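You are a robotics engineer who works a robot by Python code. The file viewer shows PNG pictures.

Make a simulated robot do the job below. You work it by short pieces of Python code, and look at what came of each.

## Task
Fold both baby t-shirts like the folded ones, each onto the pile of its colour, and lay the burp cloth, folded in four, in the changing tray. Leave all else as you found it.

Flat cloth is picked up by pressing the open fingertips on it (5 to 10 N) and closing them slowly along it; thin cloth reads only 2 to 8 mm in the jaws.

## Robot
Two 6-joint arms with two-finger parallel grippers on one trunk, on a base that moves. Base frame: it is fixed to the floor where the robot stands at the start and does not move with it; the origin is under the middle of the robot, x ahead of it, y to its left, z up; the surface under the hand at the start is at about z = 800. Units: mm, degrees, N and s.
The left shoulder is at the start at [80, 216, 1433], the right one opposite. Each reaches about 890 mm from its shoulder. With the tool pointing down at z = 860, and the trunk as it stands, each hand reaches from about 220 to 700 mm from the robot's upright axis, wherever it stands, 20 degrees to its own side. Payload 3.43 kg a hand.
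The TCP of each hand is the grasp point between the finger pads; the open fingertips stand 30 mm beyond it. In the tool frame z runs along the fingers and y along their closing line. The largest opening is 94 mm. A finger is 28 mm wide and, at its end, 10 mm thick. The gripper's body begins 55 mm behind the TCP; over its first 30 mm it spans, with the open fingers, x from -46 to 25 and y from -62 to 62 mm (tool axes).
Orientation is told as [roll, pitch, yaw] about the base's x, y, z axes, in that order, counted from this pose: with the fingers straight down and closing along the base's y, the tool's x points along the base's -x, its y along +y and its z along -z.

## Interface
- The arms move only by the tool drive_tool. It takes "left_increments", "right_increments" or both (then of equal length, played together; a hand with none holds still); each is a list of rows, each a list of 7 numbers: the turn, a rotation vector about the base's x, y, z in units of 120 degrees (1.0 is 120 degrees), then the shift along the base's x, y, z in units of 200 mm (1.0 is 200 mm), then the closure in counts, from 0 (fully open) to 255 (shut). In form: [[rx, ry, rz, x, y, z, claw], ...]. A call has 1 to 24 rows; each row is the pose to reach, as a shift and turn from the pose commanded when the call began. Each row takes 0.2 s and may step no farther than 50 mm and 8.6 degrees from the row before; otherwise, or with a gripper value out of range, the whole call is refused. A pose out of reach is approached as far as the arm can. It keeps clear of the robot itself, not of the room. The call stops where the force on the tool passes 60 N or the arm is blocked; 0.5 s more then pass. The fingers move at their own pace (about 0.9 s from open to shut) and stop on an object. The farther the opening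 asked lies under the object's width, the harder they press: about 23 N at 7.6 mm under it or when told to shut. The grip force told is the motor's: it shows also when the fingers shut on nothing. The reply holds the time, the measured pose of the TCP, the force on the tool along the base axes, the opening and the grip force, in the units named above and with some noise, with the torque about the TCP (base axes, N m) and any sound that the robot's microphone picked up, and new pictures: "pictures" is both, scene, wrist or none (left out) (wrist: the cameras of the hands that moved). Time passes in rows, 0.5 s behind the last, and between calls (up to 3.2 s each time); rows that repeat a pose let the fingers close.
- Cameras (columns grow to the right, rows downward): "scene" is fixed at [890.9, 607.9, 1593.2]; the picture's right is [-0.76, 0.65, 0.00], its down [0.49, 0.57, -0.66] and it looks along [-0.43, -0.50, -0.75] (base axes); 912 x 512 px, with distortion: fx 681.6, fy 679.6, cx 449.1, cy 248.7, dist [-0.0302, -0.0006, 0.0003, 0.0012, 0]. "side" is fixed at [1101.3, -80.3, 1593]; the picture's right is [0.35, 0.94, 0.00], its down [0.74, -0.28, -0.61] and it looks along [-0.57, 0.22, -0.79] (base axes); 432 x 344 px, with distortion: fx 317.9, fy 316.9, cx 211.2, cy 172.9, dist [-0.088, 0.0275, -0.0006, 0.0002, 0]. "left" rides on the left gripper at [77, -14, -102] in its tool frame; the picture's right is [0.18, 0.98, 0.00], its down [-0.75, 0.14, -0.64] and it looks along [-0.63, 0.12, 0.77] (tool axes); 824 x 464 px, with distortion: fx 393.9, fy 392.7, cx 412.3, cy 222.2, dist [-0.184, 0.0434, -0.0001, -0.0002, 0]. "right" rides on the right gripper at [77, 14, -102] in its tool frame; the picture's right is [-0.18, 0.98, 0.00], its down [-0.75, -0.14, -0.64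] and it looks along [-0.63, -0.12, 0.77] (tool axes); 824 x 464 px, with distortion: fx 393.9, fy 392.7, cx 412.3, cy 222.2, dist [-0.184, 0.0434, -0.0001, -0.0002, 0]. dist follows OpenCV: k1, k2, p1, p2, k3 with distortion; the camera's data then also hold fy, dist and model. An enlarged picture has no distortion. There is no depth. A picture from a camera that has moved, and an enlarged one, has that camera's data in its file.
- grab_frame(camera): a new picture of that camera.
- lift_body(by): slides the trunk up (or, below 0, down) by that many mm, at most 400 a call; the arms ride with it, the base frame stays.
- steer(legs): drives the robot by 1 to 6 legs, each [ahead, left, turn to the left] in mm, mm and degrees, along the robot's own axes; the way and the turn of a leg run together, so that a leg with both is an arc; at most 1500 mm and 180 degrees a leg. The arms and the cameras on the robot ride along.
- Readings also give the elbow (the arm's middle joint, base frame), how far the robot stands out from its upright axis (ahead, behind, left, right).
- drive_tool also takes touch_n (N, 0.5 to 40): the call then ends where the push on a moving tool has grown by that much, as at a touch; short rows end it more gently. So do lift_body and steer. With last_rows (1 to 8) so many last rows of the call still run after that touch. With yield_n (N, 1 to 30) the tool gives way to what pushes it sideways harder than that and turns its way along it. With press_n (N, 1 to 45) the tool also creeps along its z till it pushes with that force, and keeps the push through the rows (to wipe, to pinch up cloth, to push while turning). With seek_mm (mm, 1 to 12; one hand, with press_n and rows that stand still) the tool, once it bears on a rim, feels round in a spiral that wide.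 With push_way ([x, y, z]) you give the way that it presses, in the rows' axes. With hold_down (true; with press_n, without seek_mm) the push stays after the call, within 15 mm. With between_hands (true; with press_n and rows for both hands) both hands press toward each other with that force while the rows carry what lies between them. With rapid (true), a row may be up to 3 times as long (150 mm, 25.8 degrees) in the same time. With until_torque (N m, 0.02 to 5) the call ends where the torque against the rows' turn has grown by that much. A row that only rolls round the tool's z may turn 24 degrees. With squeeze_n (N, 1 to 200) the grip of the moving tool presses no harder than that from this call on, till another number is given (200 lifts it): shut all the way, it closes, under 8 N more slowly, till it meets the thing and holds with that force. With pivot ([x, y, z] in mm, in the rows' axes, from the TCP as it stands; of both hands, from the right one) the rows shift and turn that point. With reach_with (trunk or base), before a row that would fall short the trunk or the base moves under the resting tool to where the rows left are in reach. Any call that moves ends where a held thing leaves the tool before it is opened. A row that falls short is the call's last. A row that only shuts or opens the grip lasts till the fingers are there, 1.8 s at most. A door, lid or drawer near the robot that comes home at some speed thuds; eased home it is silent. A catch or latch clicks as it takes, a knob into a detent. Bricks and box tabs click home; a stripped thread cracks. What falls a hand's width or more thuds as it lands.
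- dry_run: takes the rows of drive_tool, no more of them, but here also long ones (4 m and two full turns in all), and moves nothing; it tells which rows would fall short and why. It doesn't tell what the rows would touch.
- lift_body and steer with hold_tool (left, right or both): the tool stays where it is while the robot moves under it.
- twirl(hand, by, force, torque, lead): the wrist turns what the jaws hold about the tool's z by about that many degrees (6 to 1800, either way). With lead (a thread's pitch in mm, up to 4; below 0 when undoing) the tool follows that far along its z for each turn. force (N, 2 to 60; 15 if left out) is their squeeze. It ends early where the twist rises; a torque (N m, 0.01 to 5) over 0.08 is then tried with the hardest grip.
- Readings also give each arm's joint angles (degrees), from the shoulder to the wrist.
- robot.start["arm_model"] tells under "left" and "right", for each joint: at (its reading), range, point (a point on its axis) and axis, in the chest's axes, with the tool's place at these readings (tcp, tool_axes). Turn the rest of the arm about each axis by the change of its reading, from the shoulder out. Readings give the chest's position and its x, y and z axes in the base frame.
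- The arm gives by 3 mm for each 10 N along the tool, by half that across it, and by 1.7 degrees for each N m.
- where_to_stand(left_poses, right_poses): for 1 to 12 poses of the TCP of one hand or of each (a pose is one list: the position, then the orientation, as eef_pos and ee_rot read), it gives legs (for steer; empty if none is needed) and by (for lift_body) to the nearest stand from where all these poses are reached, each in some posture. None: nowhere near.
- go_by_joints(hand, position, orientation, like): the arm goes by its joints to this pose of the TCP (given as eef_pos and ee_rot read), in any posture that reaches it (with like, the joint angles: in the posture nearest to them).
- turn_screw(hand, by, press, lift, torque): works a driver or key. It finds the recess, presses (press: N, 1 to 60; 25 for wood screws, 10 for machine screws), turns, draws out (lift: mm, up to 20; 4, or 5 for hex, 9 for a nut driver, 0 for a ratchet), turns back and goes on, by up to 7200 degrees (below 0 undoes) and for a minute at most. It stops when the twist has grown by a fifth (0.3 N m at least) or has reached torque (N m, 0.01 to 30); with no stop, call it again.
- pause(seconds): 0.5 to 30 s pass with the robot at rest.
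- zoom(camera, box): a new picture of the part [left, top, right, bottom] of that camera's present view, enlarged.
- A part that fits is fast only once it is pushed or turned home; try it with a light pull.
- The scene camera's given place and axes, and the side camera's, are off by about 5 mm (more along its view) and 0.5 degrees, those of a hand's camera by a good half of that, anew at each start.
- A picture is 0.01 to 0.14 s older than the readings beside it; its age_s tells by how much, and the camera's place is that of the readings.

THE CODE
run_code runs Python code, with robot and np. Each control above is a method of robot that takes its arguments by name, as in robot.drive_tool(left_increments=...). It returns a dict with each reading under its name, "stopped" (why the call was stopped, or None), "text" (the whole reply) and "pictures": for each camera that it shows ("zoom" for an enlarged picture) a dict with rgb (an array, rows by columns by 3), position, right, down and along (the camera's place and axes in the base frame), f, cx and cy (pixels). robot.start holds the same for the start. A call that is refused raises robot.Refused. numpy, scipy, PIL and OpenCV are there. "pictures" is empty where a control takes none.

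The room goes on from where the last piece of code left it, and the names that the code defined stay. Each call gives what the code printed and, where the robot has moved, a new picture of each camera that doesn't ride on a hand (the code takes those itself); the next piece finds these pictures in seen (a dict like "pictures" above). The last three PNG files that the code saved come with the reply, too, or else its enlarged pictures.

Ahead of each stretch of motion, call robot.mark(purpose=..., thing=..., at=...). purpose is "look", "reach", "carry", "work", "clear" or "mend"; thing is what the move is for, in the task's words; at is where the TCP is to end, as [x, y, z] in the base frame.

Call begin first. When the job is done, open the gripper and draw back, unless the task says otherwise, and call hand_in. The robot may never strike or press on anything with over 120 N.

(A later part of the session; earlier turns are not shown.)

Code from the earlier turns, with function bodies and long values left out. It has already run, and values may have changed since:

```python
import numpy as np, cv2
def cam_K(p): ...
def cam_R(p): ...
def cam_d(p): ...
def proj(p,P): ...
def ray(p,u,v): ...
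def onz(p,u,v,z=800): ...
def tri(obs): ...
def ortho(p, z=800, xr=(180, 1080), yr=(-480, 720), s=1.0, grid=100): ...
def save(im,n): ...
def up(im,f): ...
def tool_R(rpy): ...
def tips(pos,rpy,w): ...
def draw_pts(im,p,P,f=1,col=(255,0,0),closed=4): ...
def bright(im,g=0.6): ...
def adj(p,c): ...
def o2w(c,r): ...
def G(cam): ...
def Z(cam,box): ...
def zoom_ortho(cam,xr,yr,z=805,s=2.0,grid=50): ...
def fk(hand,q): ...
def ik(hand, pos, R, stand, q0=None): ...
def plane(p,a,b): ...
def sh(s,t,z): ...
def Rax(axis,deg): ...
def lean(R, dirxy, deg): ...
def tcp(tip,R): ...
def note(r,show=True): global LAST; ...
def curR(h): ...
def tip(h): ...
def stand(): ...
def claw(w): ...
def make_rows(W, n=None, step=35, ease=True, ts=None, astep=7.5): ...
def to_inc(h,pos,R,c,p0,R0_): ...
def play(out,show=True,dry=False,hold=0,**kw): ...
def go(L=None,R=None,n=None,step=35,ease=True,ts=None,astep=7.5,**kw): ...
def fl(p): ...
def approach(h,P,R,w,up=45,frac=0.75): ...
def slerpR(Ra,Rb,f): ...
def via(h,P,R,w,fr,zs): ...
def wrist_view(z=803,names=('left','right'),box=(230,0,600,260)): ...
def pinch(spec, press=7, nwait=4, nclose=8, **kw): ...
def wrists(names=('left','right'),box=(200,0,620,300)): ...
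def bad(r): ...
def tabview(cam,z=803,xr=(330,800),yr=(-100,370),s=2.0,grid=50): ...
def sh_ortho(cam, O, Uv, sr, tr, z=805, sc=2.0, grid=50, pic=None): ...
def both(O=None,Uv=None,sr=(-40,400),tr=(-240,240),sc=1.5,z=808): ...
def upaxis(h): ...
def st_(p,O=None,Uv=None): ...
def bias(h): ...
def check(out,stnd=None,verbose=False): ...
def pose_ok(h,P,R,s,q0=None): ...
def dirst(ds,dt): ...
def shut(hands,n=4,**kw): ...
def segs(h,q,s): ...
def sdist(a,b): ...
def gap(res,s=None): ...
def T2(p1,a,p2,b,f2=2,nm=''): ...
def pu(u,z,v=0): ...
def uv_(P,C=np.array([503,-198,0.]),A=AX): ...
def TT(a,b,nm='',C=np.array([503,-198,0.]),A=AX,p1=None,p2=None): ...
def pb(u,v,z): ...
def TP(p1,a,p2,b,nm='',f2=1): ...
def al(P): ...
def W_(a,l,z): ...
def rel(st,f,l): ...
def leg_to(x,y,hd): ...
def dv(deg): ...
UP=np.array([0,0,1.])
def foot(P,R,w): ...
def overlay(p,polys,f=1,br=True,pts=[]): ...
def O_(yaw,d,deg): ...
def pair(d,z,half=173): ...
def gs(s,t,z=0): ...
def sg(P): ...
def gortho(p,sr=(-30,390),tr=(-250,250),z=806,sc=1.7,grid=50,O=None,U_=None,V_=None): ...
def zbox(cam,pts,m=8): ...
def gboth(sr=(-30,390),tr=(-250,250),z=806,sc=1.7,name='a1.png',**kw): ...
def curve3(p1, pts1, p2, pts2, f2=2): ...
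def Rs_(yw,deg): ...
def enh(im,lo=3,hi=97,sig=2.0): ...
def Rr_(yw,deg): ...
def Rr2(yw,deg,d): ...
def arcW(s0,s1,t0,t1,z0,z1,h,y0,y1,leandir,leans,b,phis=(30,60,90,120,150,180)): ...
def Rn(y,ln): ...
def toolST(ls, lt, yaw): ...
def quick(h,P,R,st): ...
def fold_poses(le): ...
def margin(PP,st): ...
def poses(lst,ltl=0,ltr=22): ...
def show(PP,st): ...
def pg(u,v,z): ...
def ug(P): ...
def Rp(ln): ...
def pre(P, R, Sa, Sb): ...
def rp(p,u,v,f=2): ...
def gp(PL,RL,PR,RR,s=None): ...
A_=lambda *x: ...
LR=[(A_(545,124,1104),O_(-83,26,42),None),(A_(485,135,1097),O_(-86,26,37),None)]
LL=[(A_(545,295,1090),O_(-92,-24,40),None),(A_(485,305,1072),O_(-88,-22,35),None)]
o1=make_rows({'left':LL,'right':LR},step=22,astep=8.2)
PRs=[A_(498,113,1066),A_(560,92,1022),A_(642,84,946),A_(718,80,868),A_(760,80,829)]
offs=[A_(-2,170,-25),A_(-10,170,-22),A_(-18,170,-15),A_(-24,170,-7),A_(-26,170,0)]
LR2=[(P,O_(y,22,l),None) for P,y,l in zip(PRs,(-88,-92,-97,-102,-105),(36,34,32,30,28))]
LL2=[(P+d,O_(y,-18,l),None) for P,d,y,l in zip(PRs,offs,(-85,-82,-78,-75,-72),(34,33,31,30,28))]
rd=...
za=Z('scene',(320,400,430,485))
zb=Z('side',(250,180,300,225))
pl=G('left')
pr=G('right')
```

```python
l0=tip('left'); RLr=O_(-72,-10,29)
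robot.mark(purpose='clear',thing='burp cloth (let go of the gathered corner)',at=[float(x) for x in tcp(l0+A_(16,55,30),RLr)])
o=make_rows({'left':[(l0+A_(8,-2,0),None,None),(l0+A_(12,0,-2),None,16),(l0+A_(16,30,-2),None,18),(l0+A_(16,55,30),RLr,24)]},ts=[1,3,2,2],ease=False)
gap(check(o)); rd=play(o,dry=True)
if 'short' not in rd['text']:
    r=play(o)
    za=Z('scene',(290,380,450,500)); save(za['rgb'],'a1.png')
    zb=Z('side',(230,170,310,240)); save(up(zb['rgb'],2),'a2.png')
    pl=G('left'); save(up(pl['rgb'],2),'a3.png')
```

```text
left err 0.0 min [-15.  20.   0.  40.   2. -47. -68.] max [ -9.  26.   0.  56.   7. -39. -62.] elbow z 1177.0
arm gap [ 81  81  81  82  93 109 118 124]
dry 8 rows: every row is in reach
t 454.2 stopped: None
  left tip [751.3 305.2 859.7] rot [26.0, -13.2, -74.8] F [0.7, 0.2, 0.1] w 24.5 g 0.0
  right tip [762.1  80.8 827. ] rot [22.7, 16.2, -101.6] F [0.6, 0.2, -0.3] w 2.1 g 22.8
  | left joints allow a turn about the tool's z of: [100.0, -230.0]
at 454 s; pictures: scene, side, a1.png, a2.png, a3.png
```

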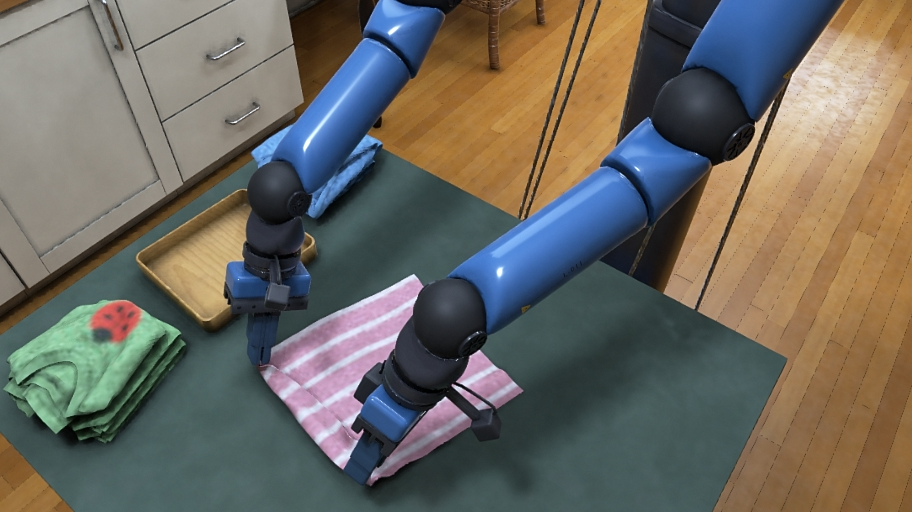

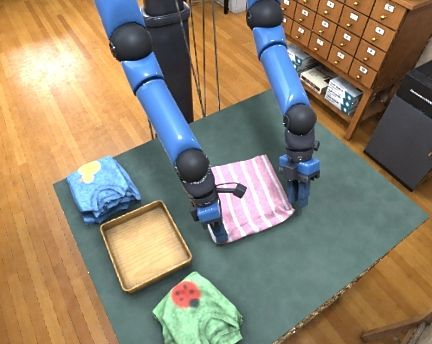

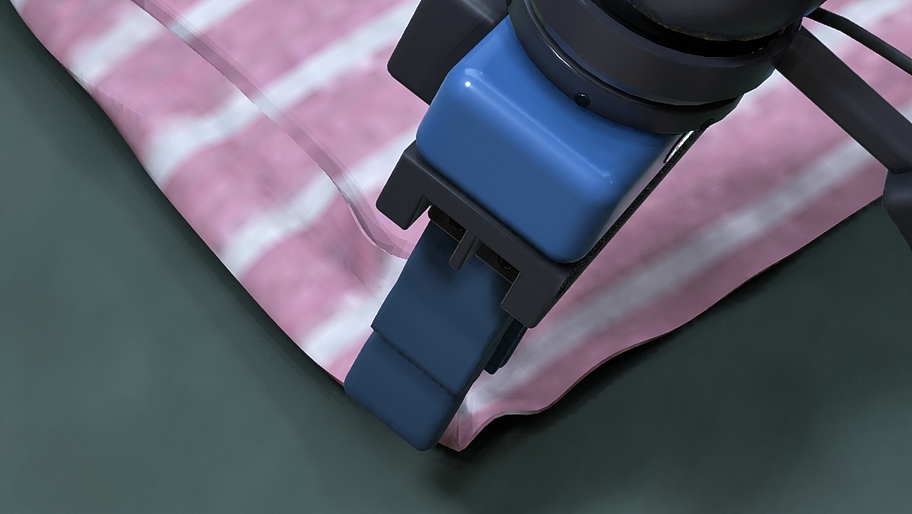

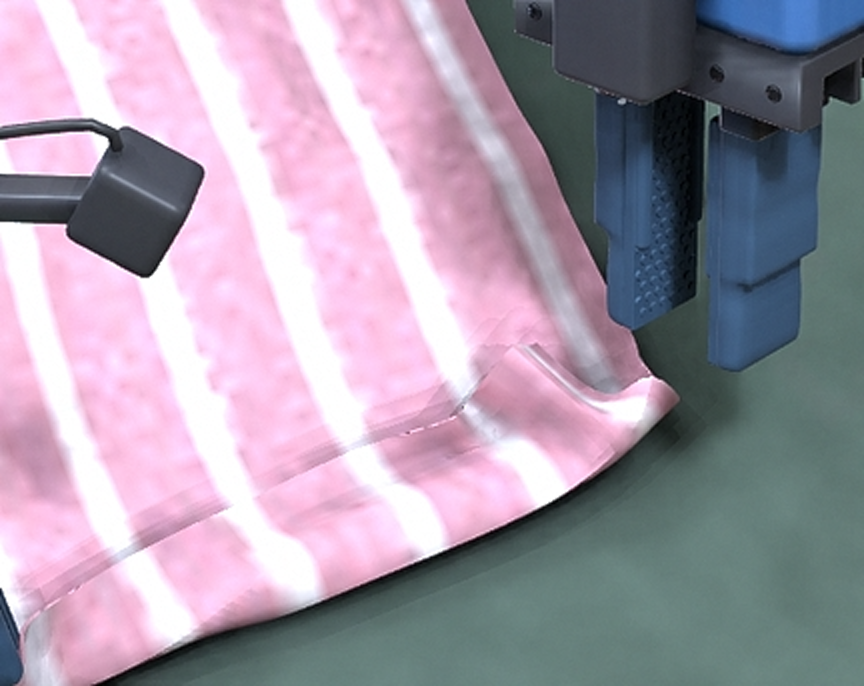

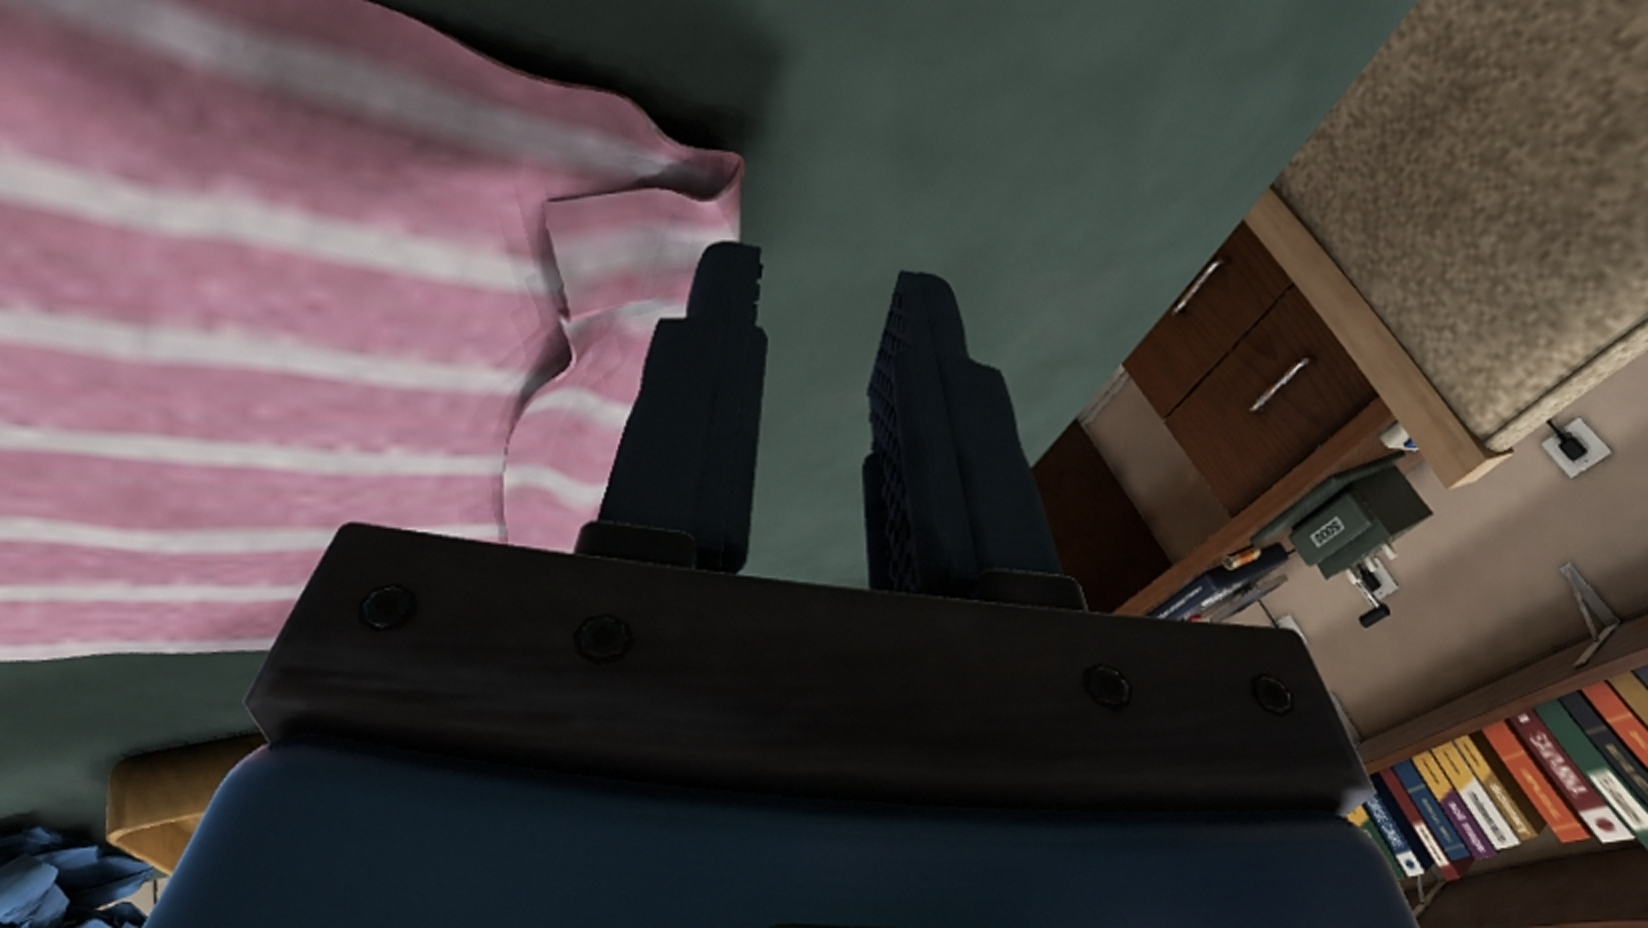

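```python
zl=Z('left',(240,60,390,200)); save(up(zl['rgb'],2),'a1.png')
zb2=Z('side',(265,190,300,220)); save(up(zb2['rgb'],2),'a2.png')
C2=TP(pl,(547/2,200/2),zb,(534,345),'C2',f2=2)
TP(pl,(742/2,160/2),zb,(679,397),'fold left end',f2=2)
TP(pl,(568/2,318/2),zb,(463,405),'s2 edge',f2=2)
TP(pl,(522/2,410/2),zb,(352,440),'s3 edge',f2=2)
E=curve3(pl,[(x/2,y/2) for x,y in [(547,200),(600,193),(655,187),(700,199),(730,185)]],zb,[(534,345),(560,370),(590,395),(620,395),(650,378)],f2=2); print(E.round())
pts=[(450,30,800),(450,380,800),(800,30,830),(800,380,830)]
za=Z('scene',zbox('scene',pts,2)); zb3=Z('side',zbox('side',pts,2))
save(np.hstack([ortho(za,802,(420,830),(20,420),1.8,50),ortho(zb3,802,(420,830),(20,420),1.8,50)]),'a3.png')
```

```text
C2 [713. 284. 803.] err 0.9
fold left end [748. 310. 812.] err 1.5
s2 edge [726. 252. 807.] err 0.5
s3 edge [725. 216. 807.] err 1.3
[[712. 283. 803.]
 [723. 287. 803.]
 [735. 292. 803.]
 [742. 297. 812.]
 [744. 305. 817.]]
at 454 s; pictures: a1.png, a2.png, a3.png
```

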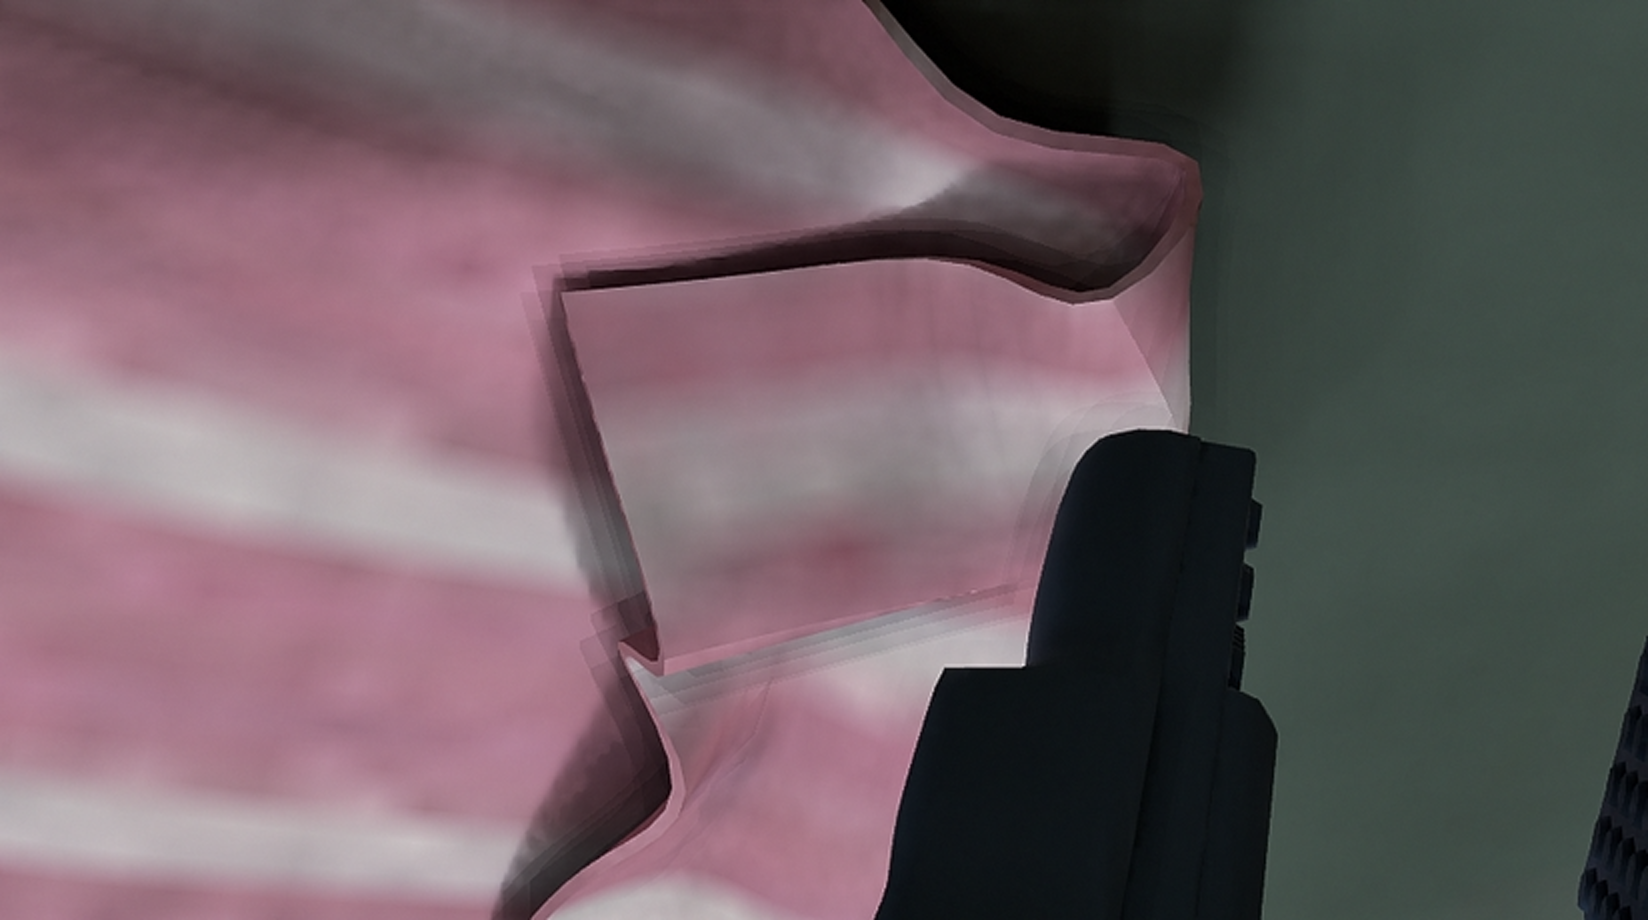

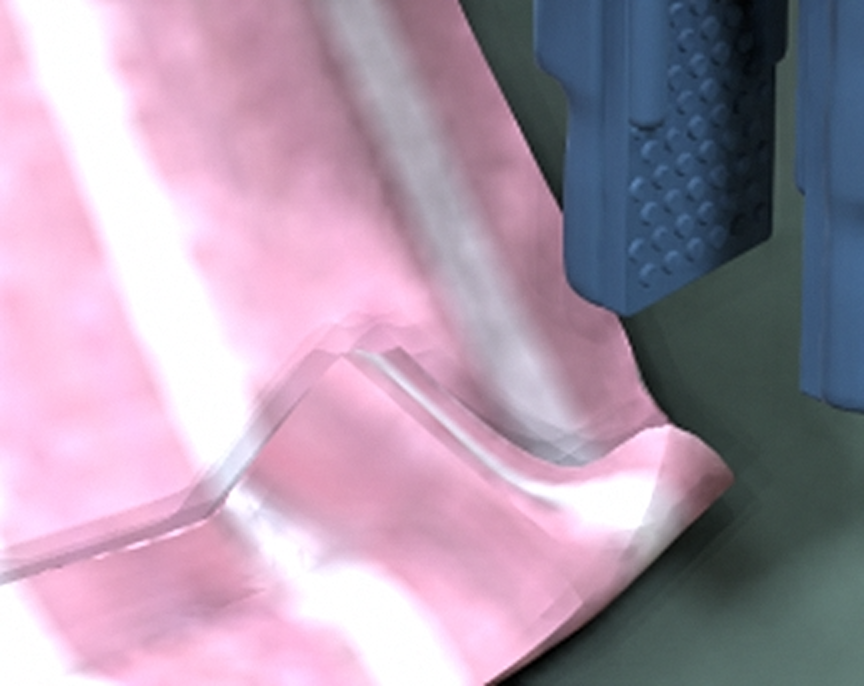

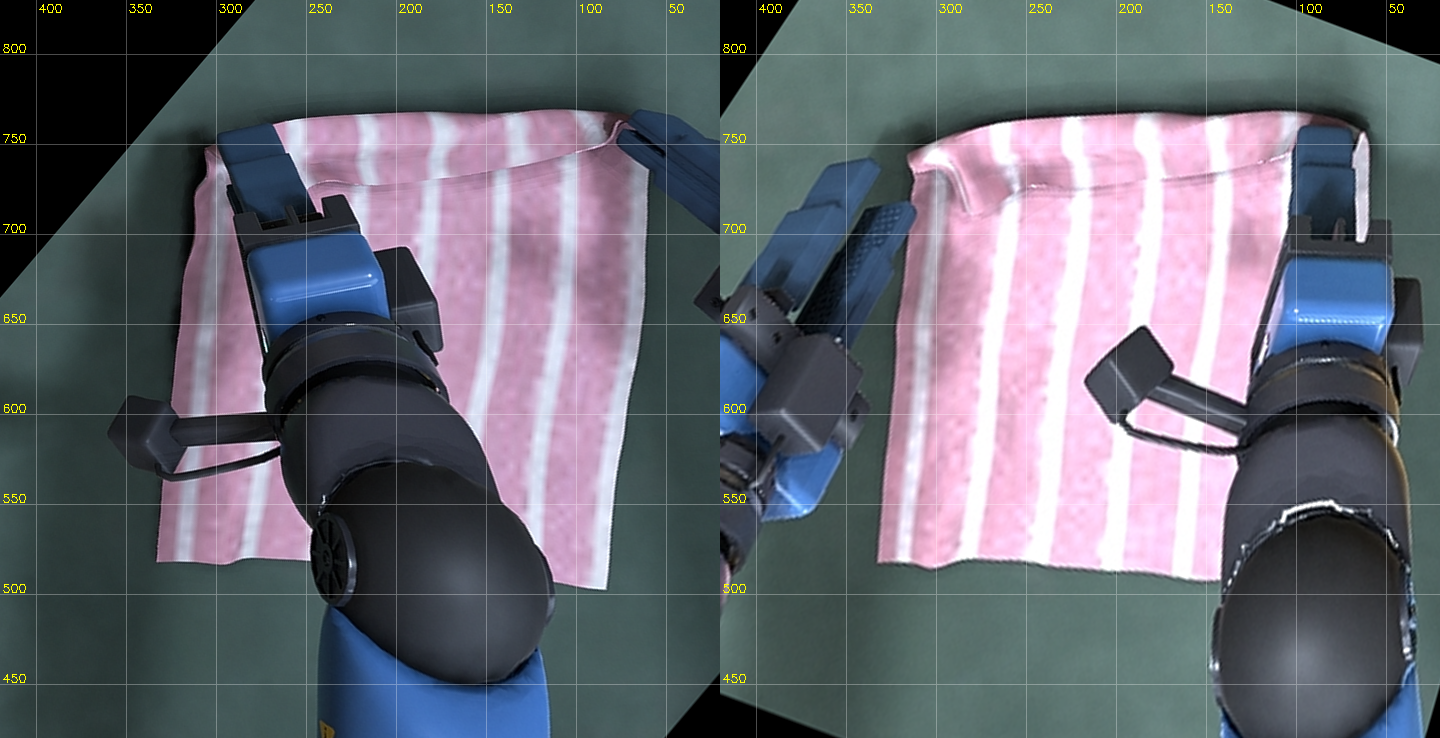

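```python
TP(zl,(622/2,645/2),zb2,(345,352),'ridge top A',f2=2)
TP(zl,(660/2,670/2),zb2,(360,350),'ridge top B',f2=2)
TP(zl,(562/2,292/2),zb2,(402,348),'true corner',f2=2)
TP(zl,(675/2,800/2),zb2,(212,515),'ridge foot right',f2=2)
TP(zl,(1190/2,170/2),zb2,(730,478),'fold end',f2=2)
print(zl['position'])
for z in (803,810,820): print(z, onz(zl,562/2,292/2,z).round(), onz(zl,640/2,660/2,z).round(), onz(zb2,345/2,352/2,z).round())
```

```text
ridge top A [718. 268. 822.] err 2.9
ridge top B [720. 269. 824.] err 2.9
true corner [713. 284. 804.] err 2.0
ridge foot right [731. 245. 814.] err 2.5
fold end [748. 310. 811.] err 1.7
[654.8 384.5 950.1]
803 [711. 282. 803.] [727. 248. 803.] [712. 278. 803.]
810 [709. 287. 810.] [724. 254. 810.] [715. 275. 810.]
820 [705. 294. 820.] [719. 264. 820.] [720. 271. 820.]
at 454 s; pictures: none, as the robot has not moved
```

```python
cr=curve3(zl,[(x/2,y/2) for x,y in [(660,670),(780,640),(900,615),(1015,592)]],zb2,[(352,352),(420,420),(490,495),(550,570),(580,605)],f2=2); print(cr.round())
PRg=A_(728,272,0); RRg=O_(17,15,6)
robot.mark(purpose='reach',thing='burp cloth (left corner)',at=[float(x) for x in tcp(PRg+UP*810,RRg)])
r=note(robot.lift_body(by=-155,hold_tool='both')); print(stand())
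o=make_rows({'left':[(PRg+UP*848,RRg,26)]},astep=8.2); gap(check(o)); rd=play(o,dry=True)
if 'short' not in rd['text']:
    r=play(o)
    zl=Z('left',(290,20,530,180)); save(overlay(zl,foot(PRg+UP*810,RRg,26),f=2,br=False,pts=[(719,269,823),(713,284,804)]),'a1.png')
    zb2=Z('side',(255,180,310,225)); save(overlay(zb2,foot(PRg+UP*810,RRg,26),f=2,br=False),'a2.png')
```

```text
[[718. 267. 824.]
 [726. 271. 824.]
 [735. 274. 823.]
 [744. 277. 822.]]
t 457.0 stopped: None
  left tip [752.  304.7 859.7] rot [26.1, -13.2, -74.8] F [0.3, -0.2, 0.5] w 24.5 g 0.1
  right tip [762.4  80.5 827.4] rot [22.7, 16.2, -101.6] F [0.3, 0.2, 0.5] w 2.1 g 23.1
(112.3, 165.1, 2.1, 1352.2)
left err 0.0 min [-15.  18.   0.  71.  -7. -96. -60.] max [-10.  30.   0.  88.   0. -77.  29.] elbow z 1018.0
arm gap [120 110 100  91  81  73  65  59  53  49  47  46  45]
dry 13 rows: every row is in reach
t 460.2 stopped: None
  left tip [727.6 272.5 844.9] rot [-0.3, -6.1, 17.2] F [0.1, 0.8, -0.7] w 26.1 g 0.0
  right tip [762.3  80.5 827. ] rot [22.7, 16.2, -101.6] F [0.0, -0.1, -1.2] w 2.1 g 22.8
  | left joints allow a turn about the tool's z of: [200.0, -140.0]
at 460 s; pictures: scene, side, a1.png, a2.png
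```

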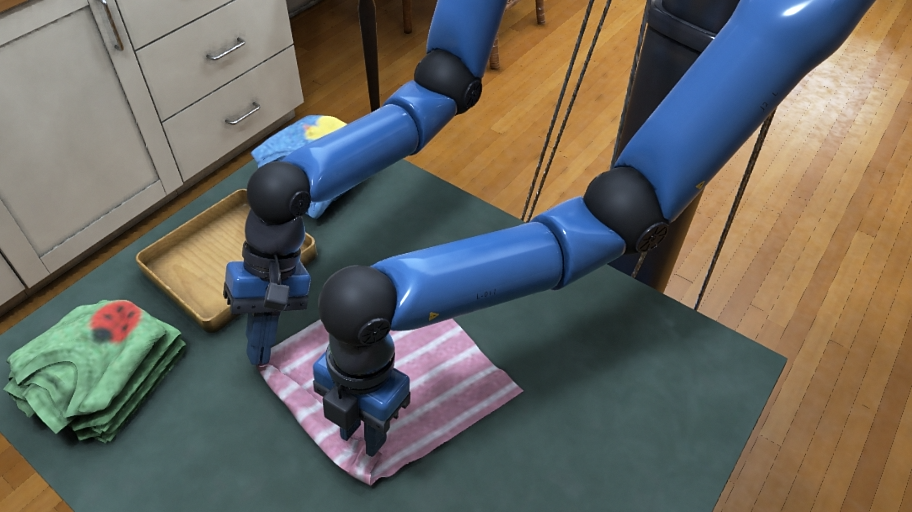

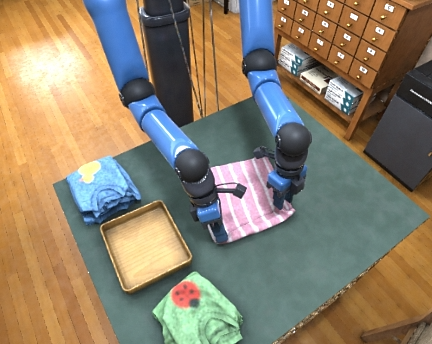

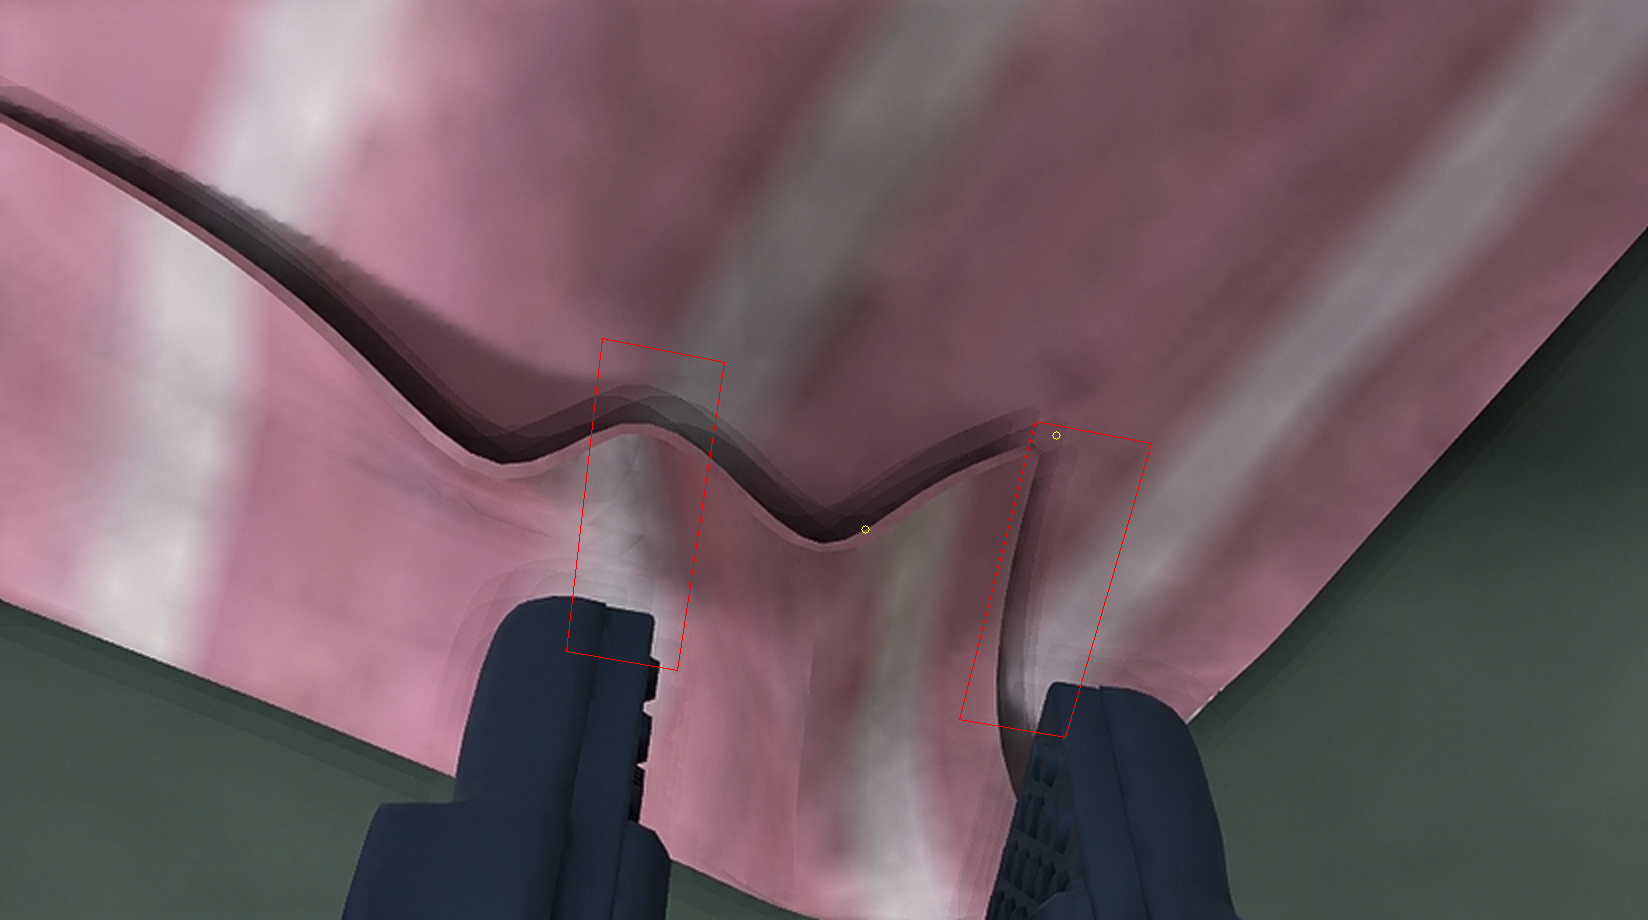

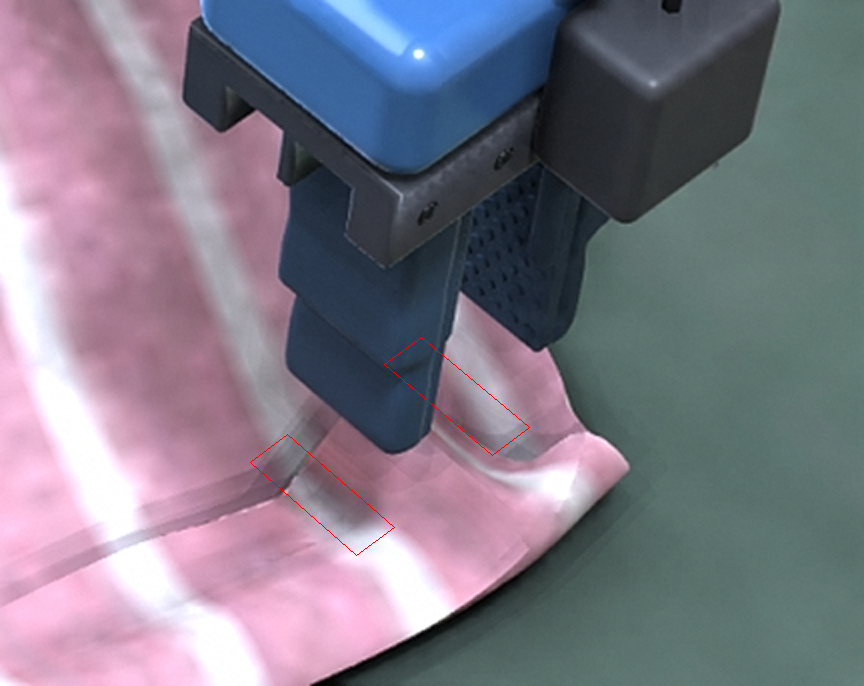

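```python
r=go(L=[(PRg+A_(0,-0.5,810.5),RRg,None)],n=4)
r=play(make_rows({'left':[(PRg+A_(0,-1,810.5),RRg,0)]},n=4,ease=False),hold=2)
zl=Z('left',(290,40,530,200)); save(up(zl['rgb'],2),'a1.png')
zb2=Z('side',(255,180,310,225)); save(up(zb2['rgb'],2),'a2.png')
pts=[(450,30,800),(450,380,800),(800,30,830),(800,380,830)]
za=Z('scene',zbox('scene',pts,2)); zb3=Z('side',zbox('side',pts,2))
save(np.hstack([ortho(za,802,(420,830),(20,420),1.8,50),ortho(zb3,802,(420,830),(20,420),1.8,50)]),'a3.png')
```

```text
t 461.3 stopped: None
  left tip [728.4 270.6 811.4] rot [-0.4, -6.2, 17.1] F [-0.2, -0.5, -0.2] w 26.1 g 0.1
  right tip [762.4  80.5 826.9] rot [22.7, 16.2, -101.6] F [0.1, 1.1, 0.7] w 2.1 g 22.7
  | left joints allow a turn about the tool's z of: [200.0, -140.0]
t 462.6 stopped: None
  left tip [727.7 270.4 812.1] rot [-0.1, -5.5, 17.0] F [-0.2, -0.8, -0.7] w 2.6 g 21.5
  right tip [762.3  80.6 826.9] rot [22.7, 16.2, -101.6] F [-0.7, 1.4, -0.3] w 2.1 g 23.1
  | left joints allow a turn about the tool's z of: [200.0, -140.0]
at 463 s; pictures: scene, side, a1.png, a2.png, a3.png
```

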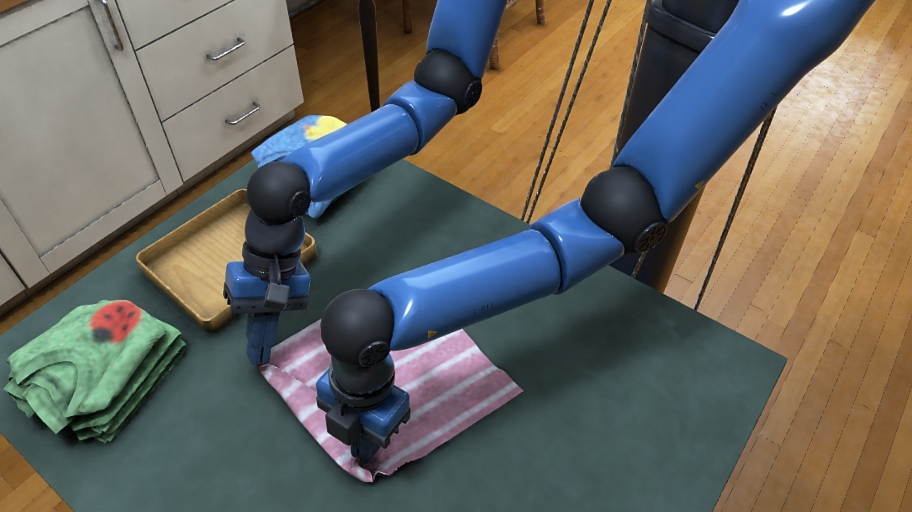

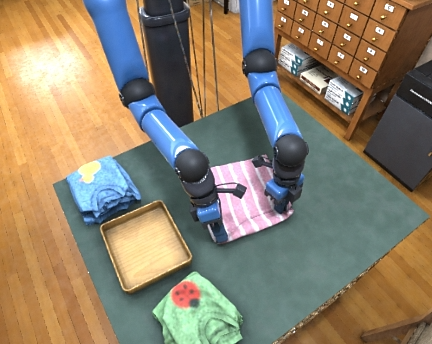

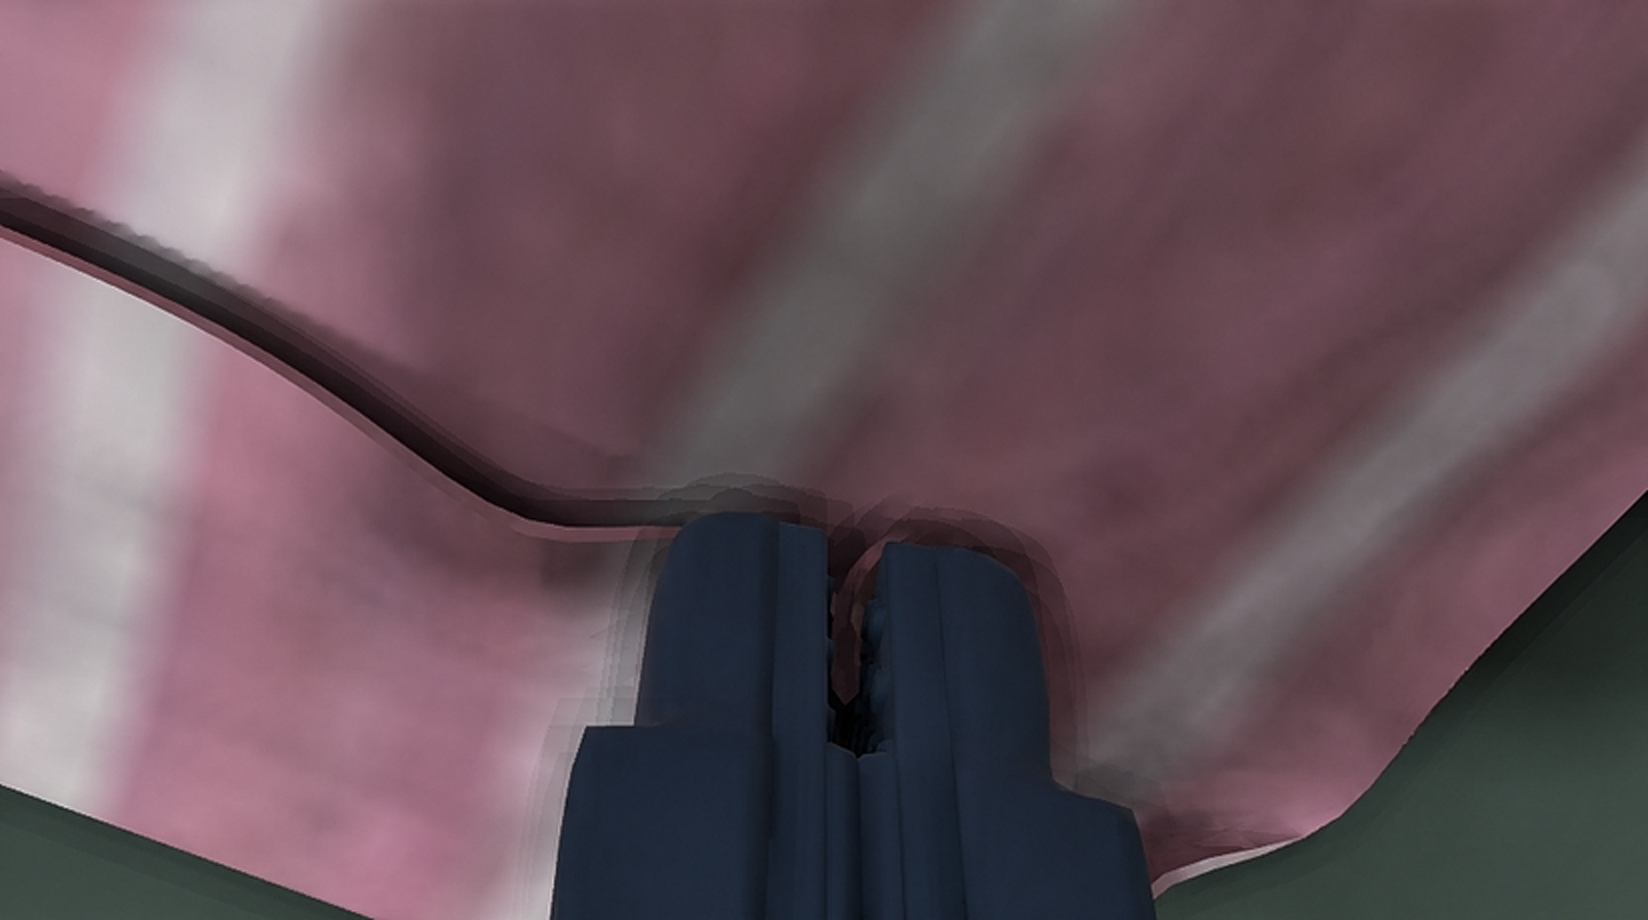

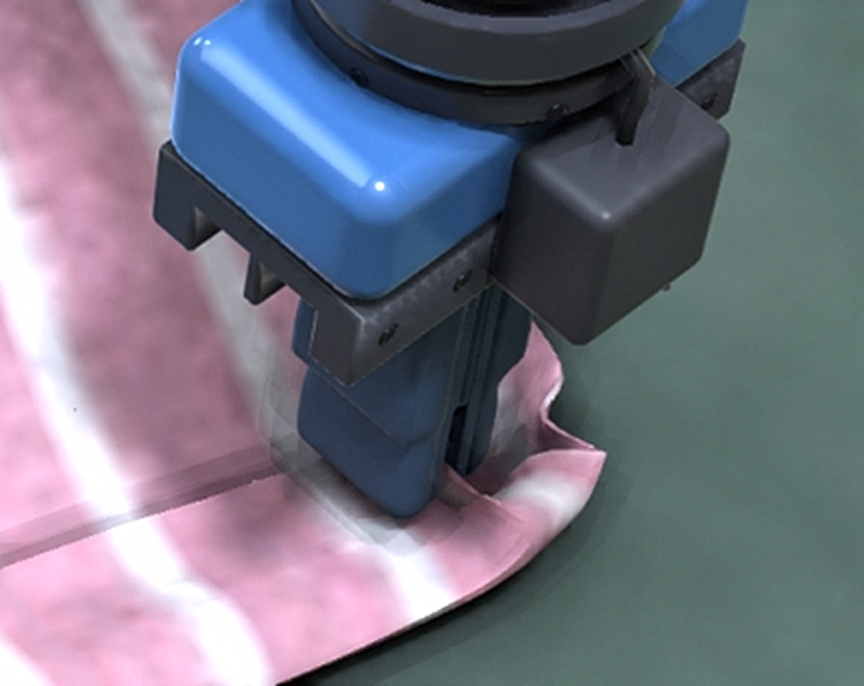

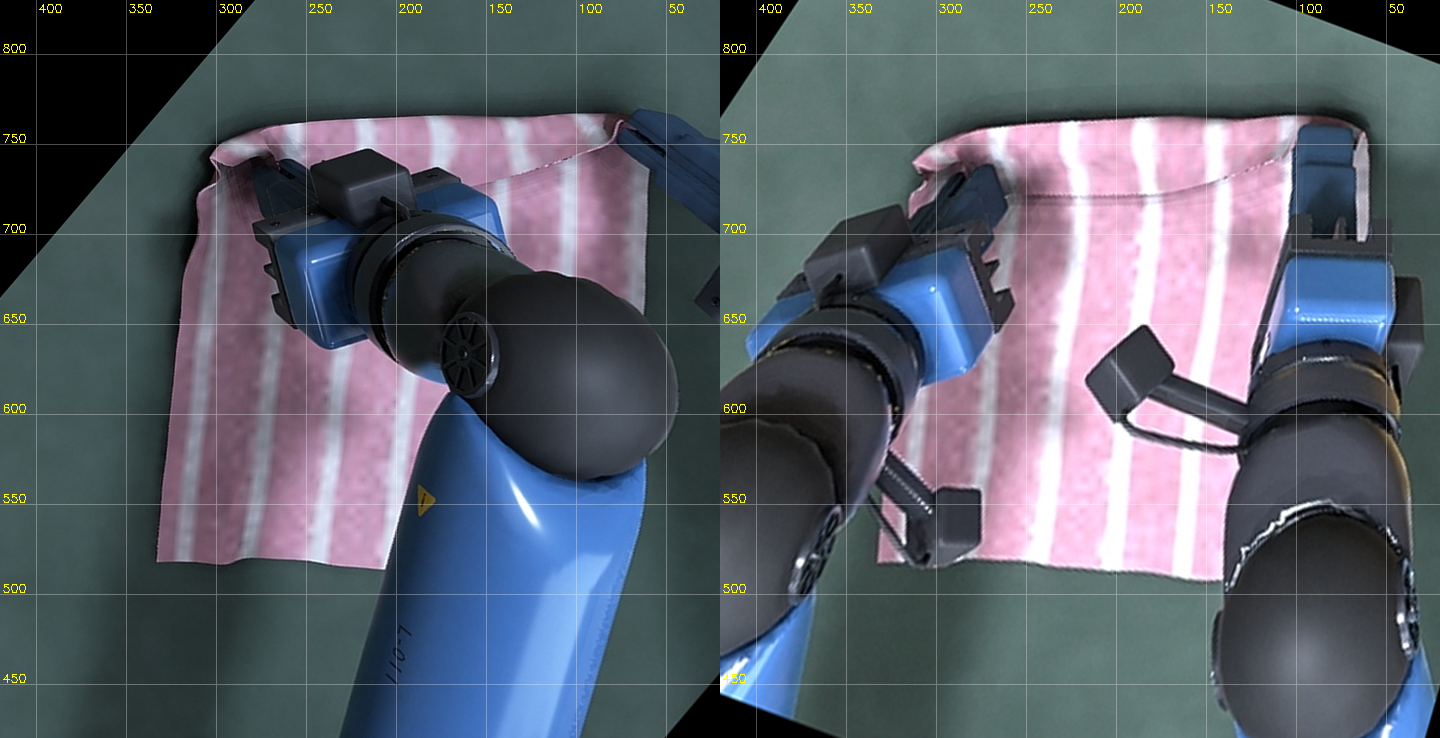

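```python
LL=[(A_(692,274,848),O_(12,0,10),None),(A_(632,280,872),O_(5,-10,14),None),(A_(572,285,858),O_(0,-20,12),None),(A_(533,288,822),O_(-3,-30,8),None)]
LR=[(A_(708,84,856),O_(-85,22,24),None),(A_(632,89,874),O_(-60,25,20),None),(A_(562,94,858),O_(-38,30,14),None),(A_(518,97,822),O_(-20,35,8),None)]
o=make_rows({'left':LL,'right':LR},step=20,astep=8.2); gap(check(o)); rd=play(o,dry=True)
def both(name='a3.png',xr=(430,730),yr=(30,390),z=803,sc=2.2):
    pts=[(x,y,800) for x in xr for y in yr]
    a=Z('scene',zbox('scene',pts,2)); b=Z('side',zbox('side',pts,2))
    save(np.hstack([ortho(a,z,xr,yr,sc,50),ortho(b,z,xr,yr,sc,50)]),name); return a,b
if 'short' not in rd['text']:
    robot.mark(purpose='work',thing='burp cloth (first fold)',at=[float(x) for x in tcp(*LR[-1][:2])])
    r=play(o)
    pl=G('left'); pr=G('right'); save(np.vstack([up(pl['rgb'][:300],2),up(pr['rgb'][:300],2)]),'a1.png')
    za,zb=both()
```

```text
left err 0.0 min [ -16.   -3.    0.   67.   -3. -103.   11.] max [-15.  29.   0. 113.   2. -91.  29.] elbow z 988.0
right err 0.0 min [ -21.   -5.    0.   83.    2. -101.   44.] max [ -9.  18.   0. 116.   5. -74. 113.] elbow z 988.0
arm gap [51 47 43 41 42 45 48 53 59 65 72 69 65 61 60]
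dry 15 rows: every row is in reach
t 466.1 stopped: None
  left tip [533.6 290.7 821.8] rot [-3.5, -7.6, -2.9] F [0.2, 0.2, 0.1] w 2.6 g 21.6
  right tip [518.5  97.3 823. ] rot [6.8, -4.7, -20.1] F [0.5, 1.1, 0.1] w 2.1 g 23.0
  | left joints allow a turn about the tool's z of: [180.0, -160.0] | right joints allow a turn about the tool's z of: [120.0, -210.0]
at 467 s; pictures: scene, side, a1.png, a3.png
```

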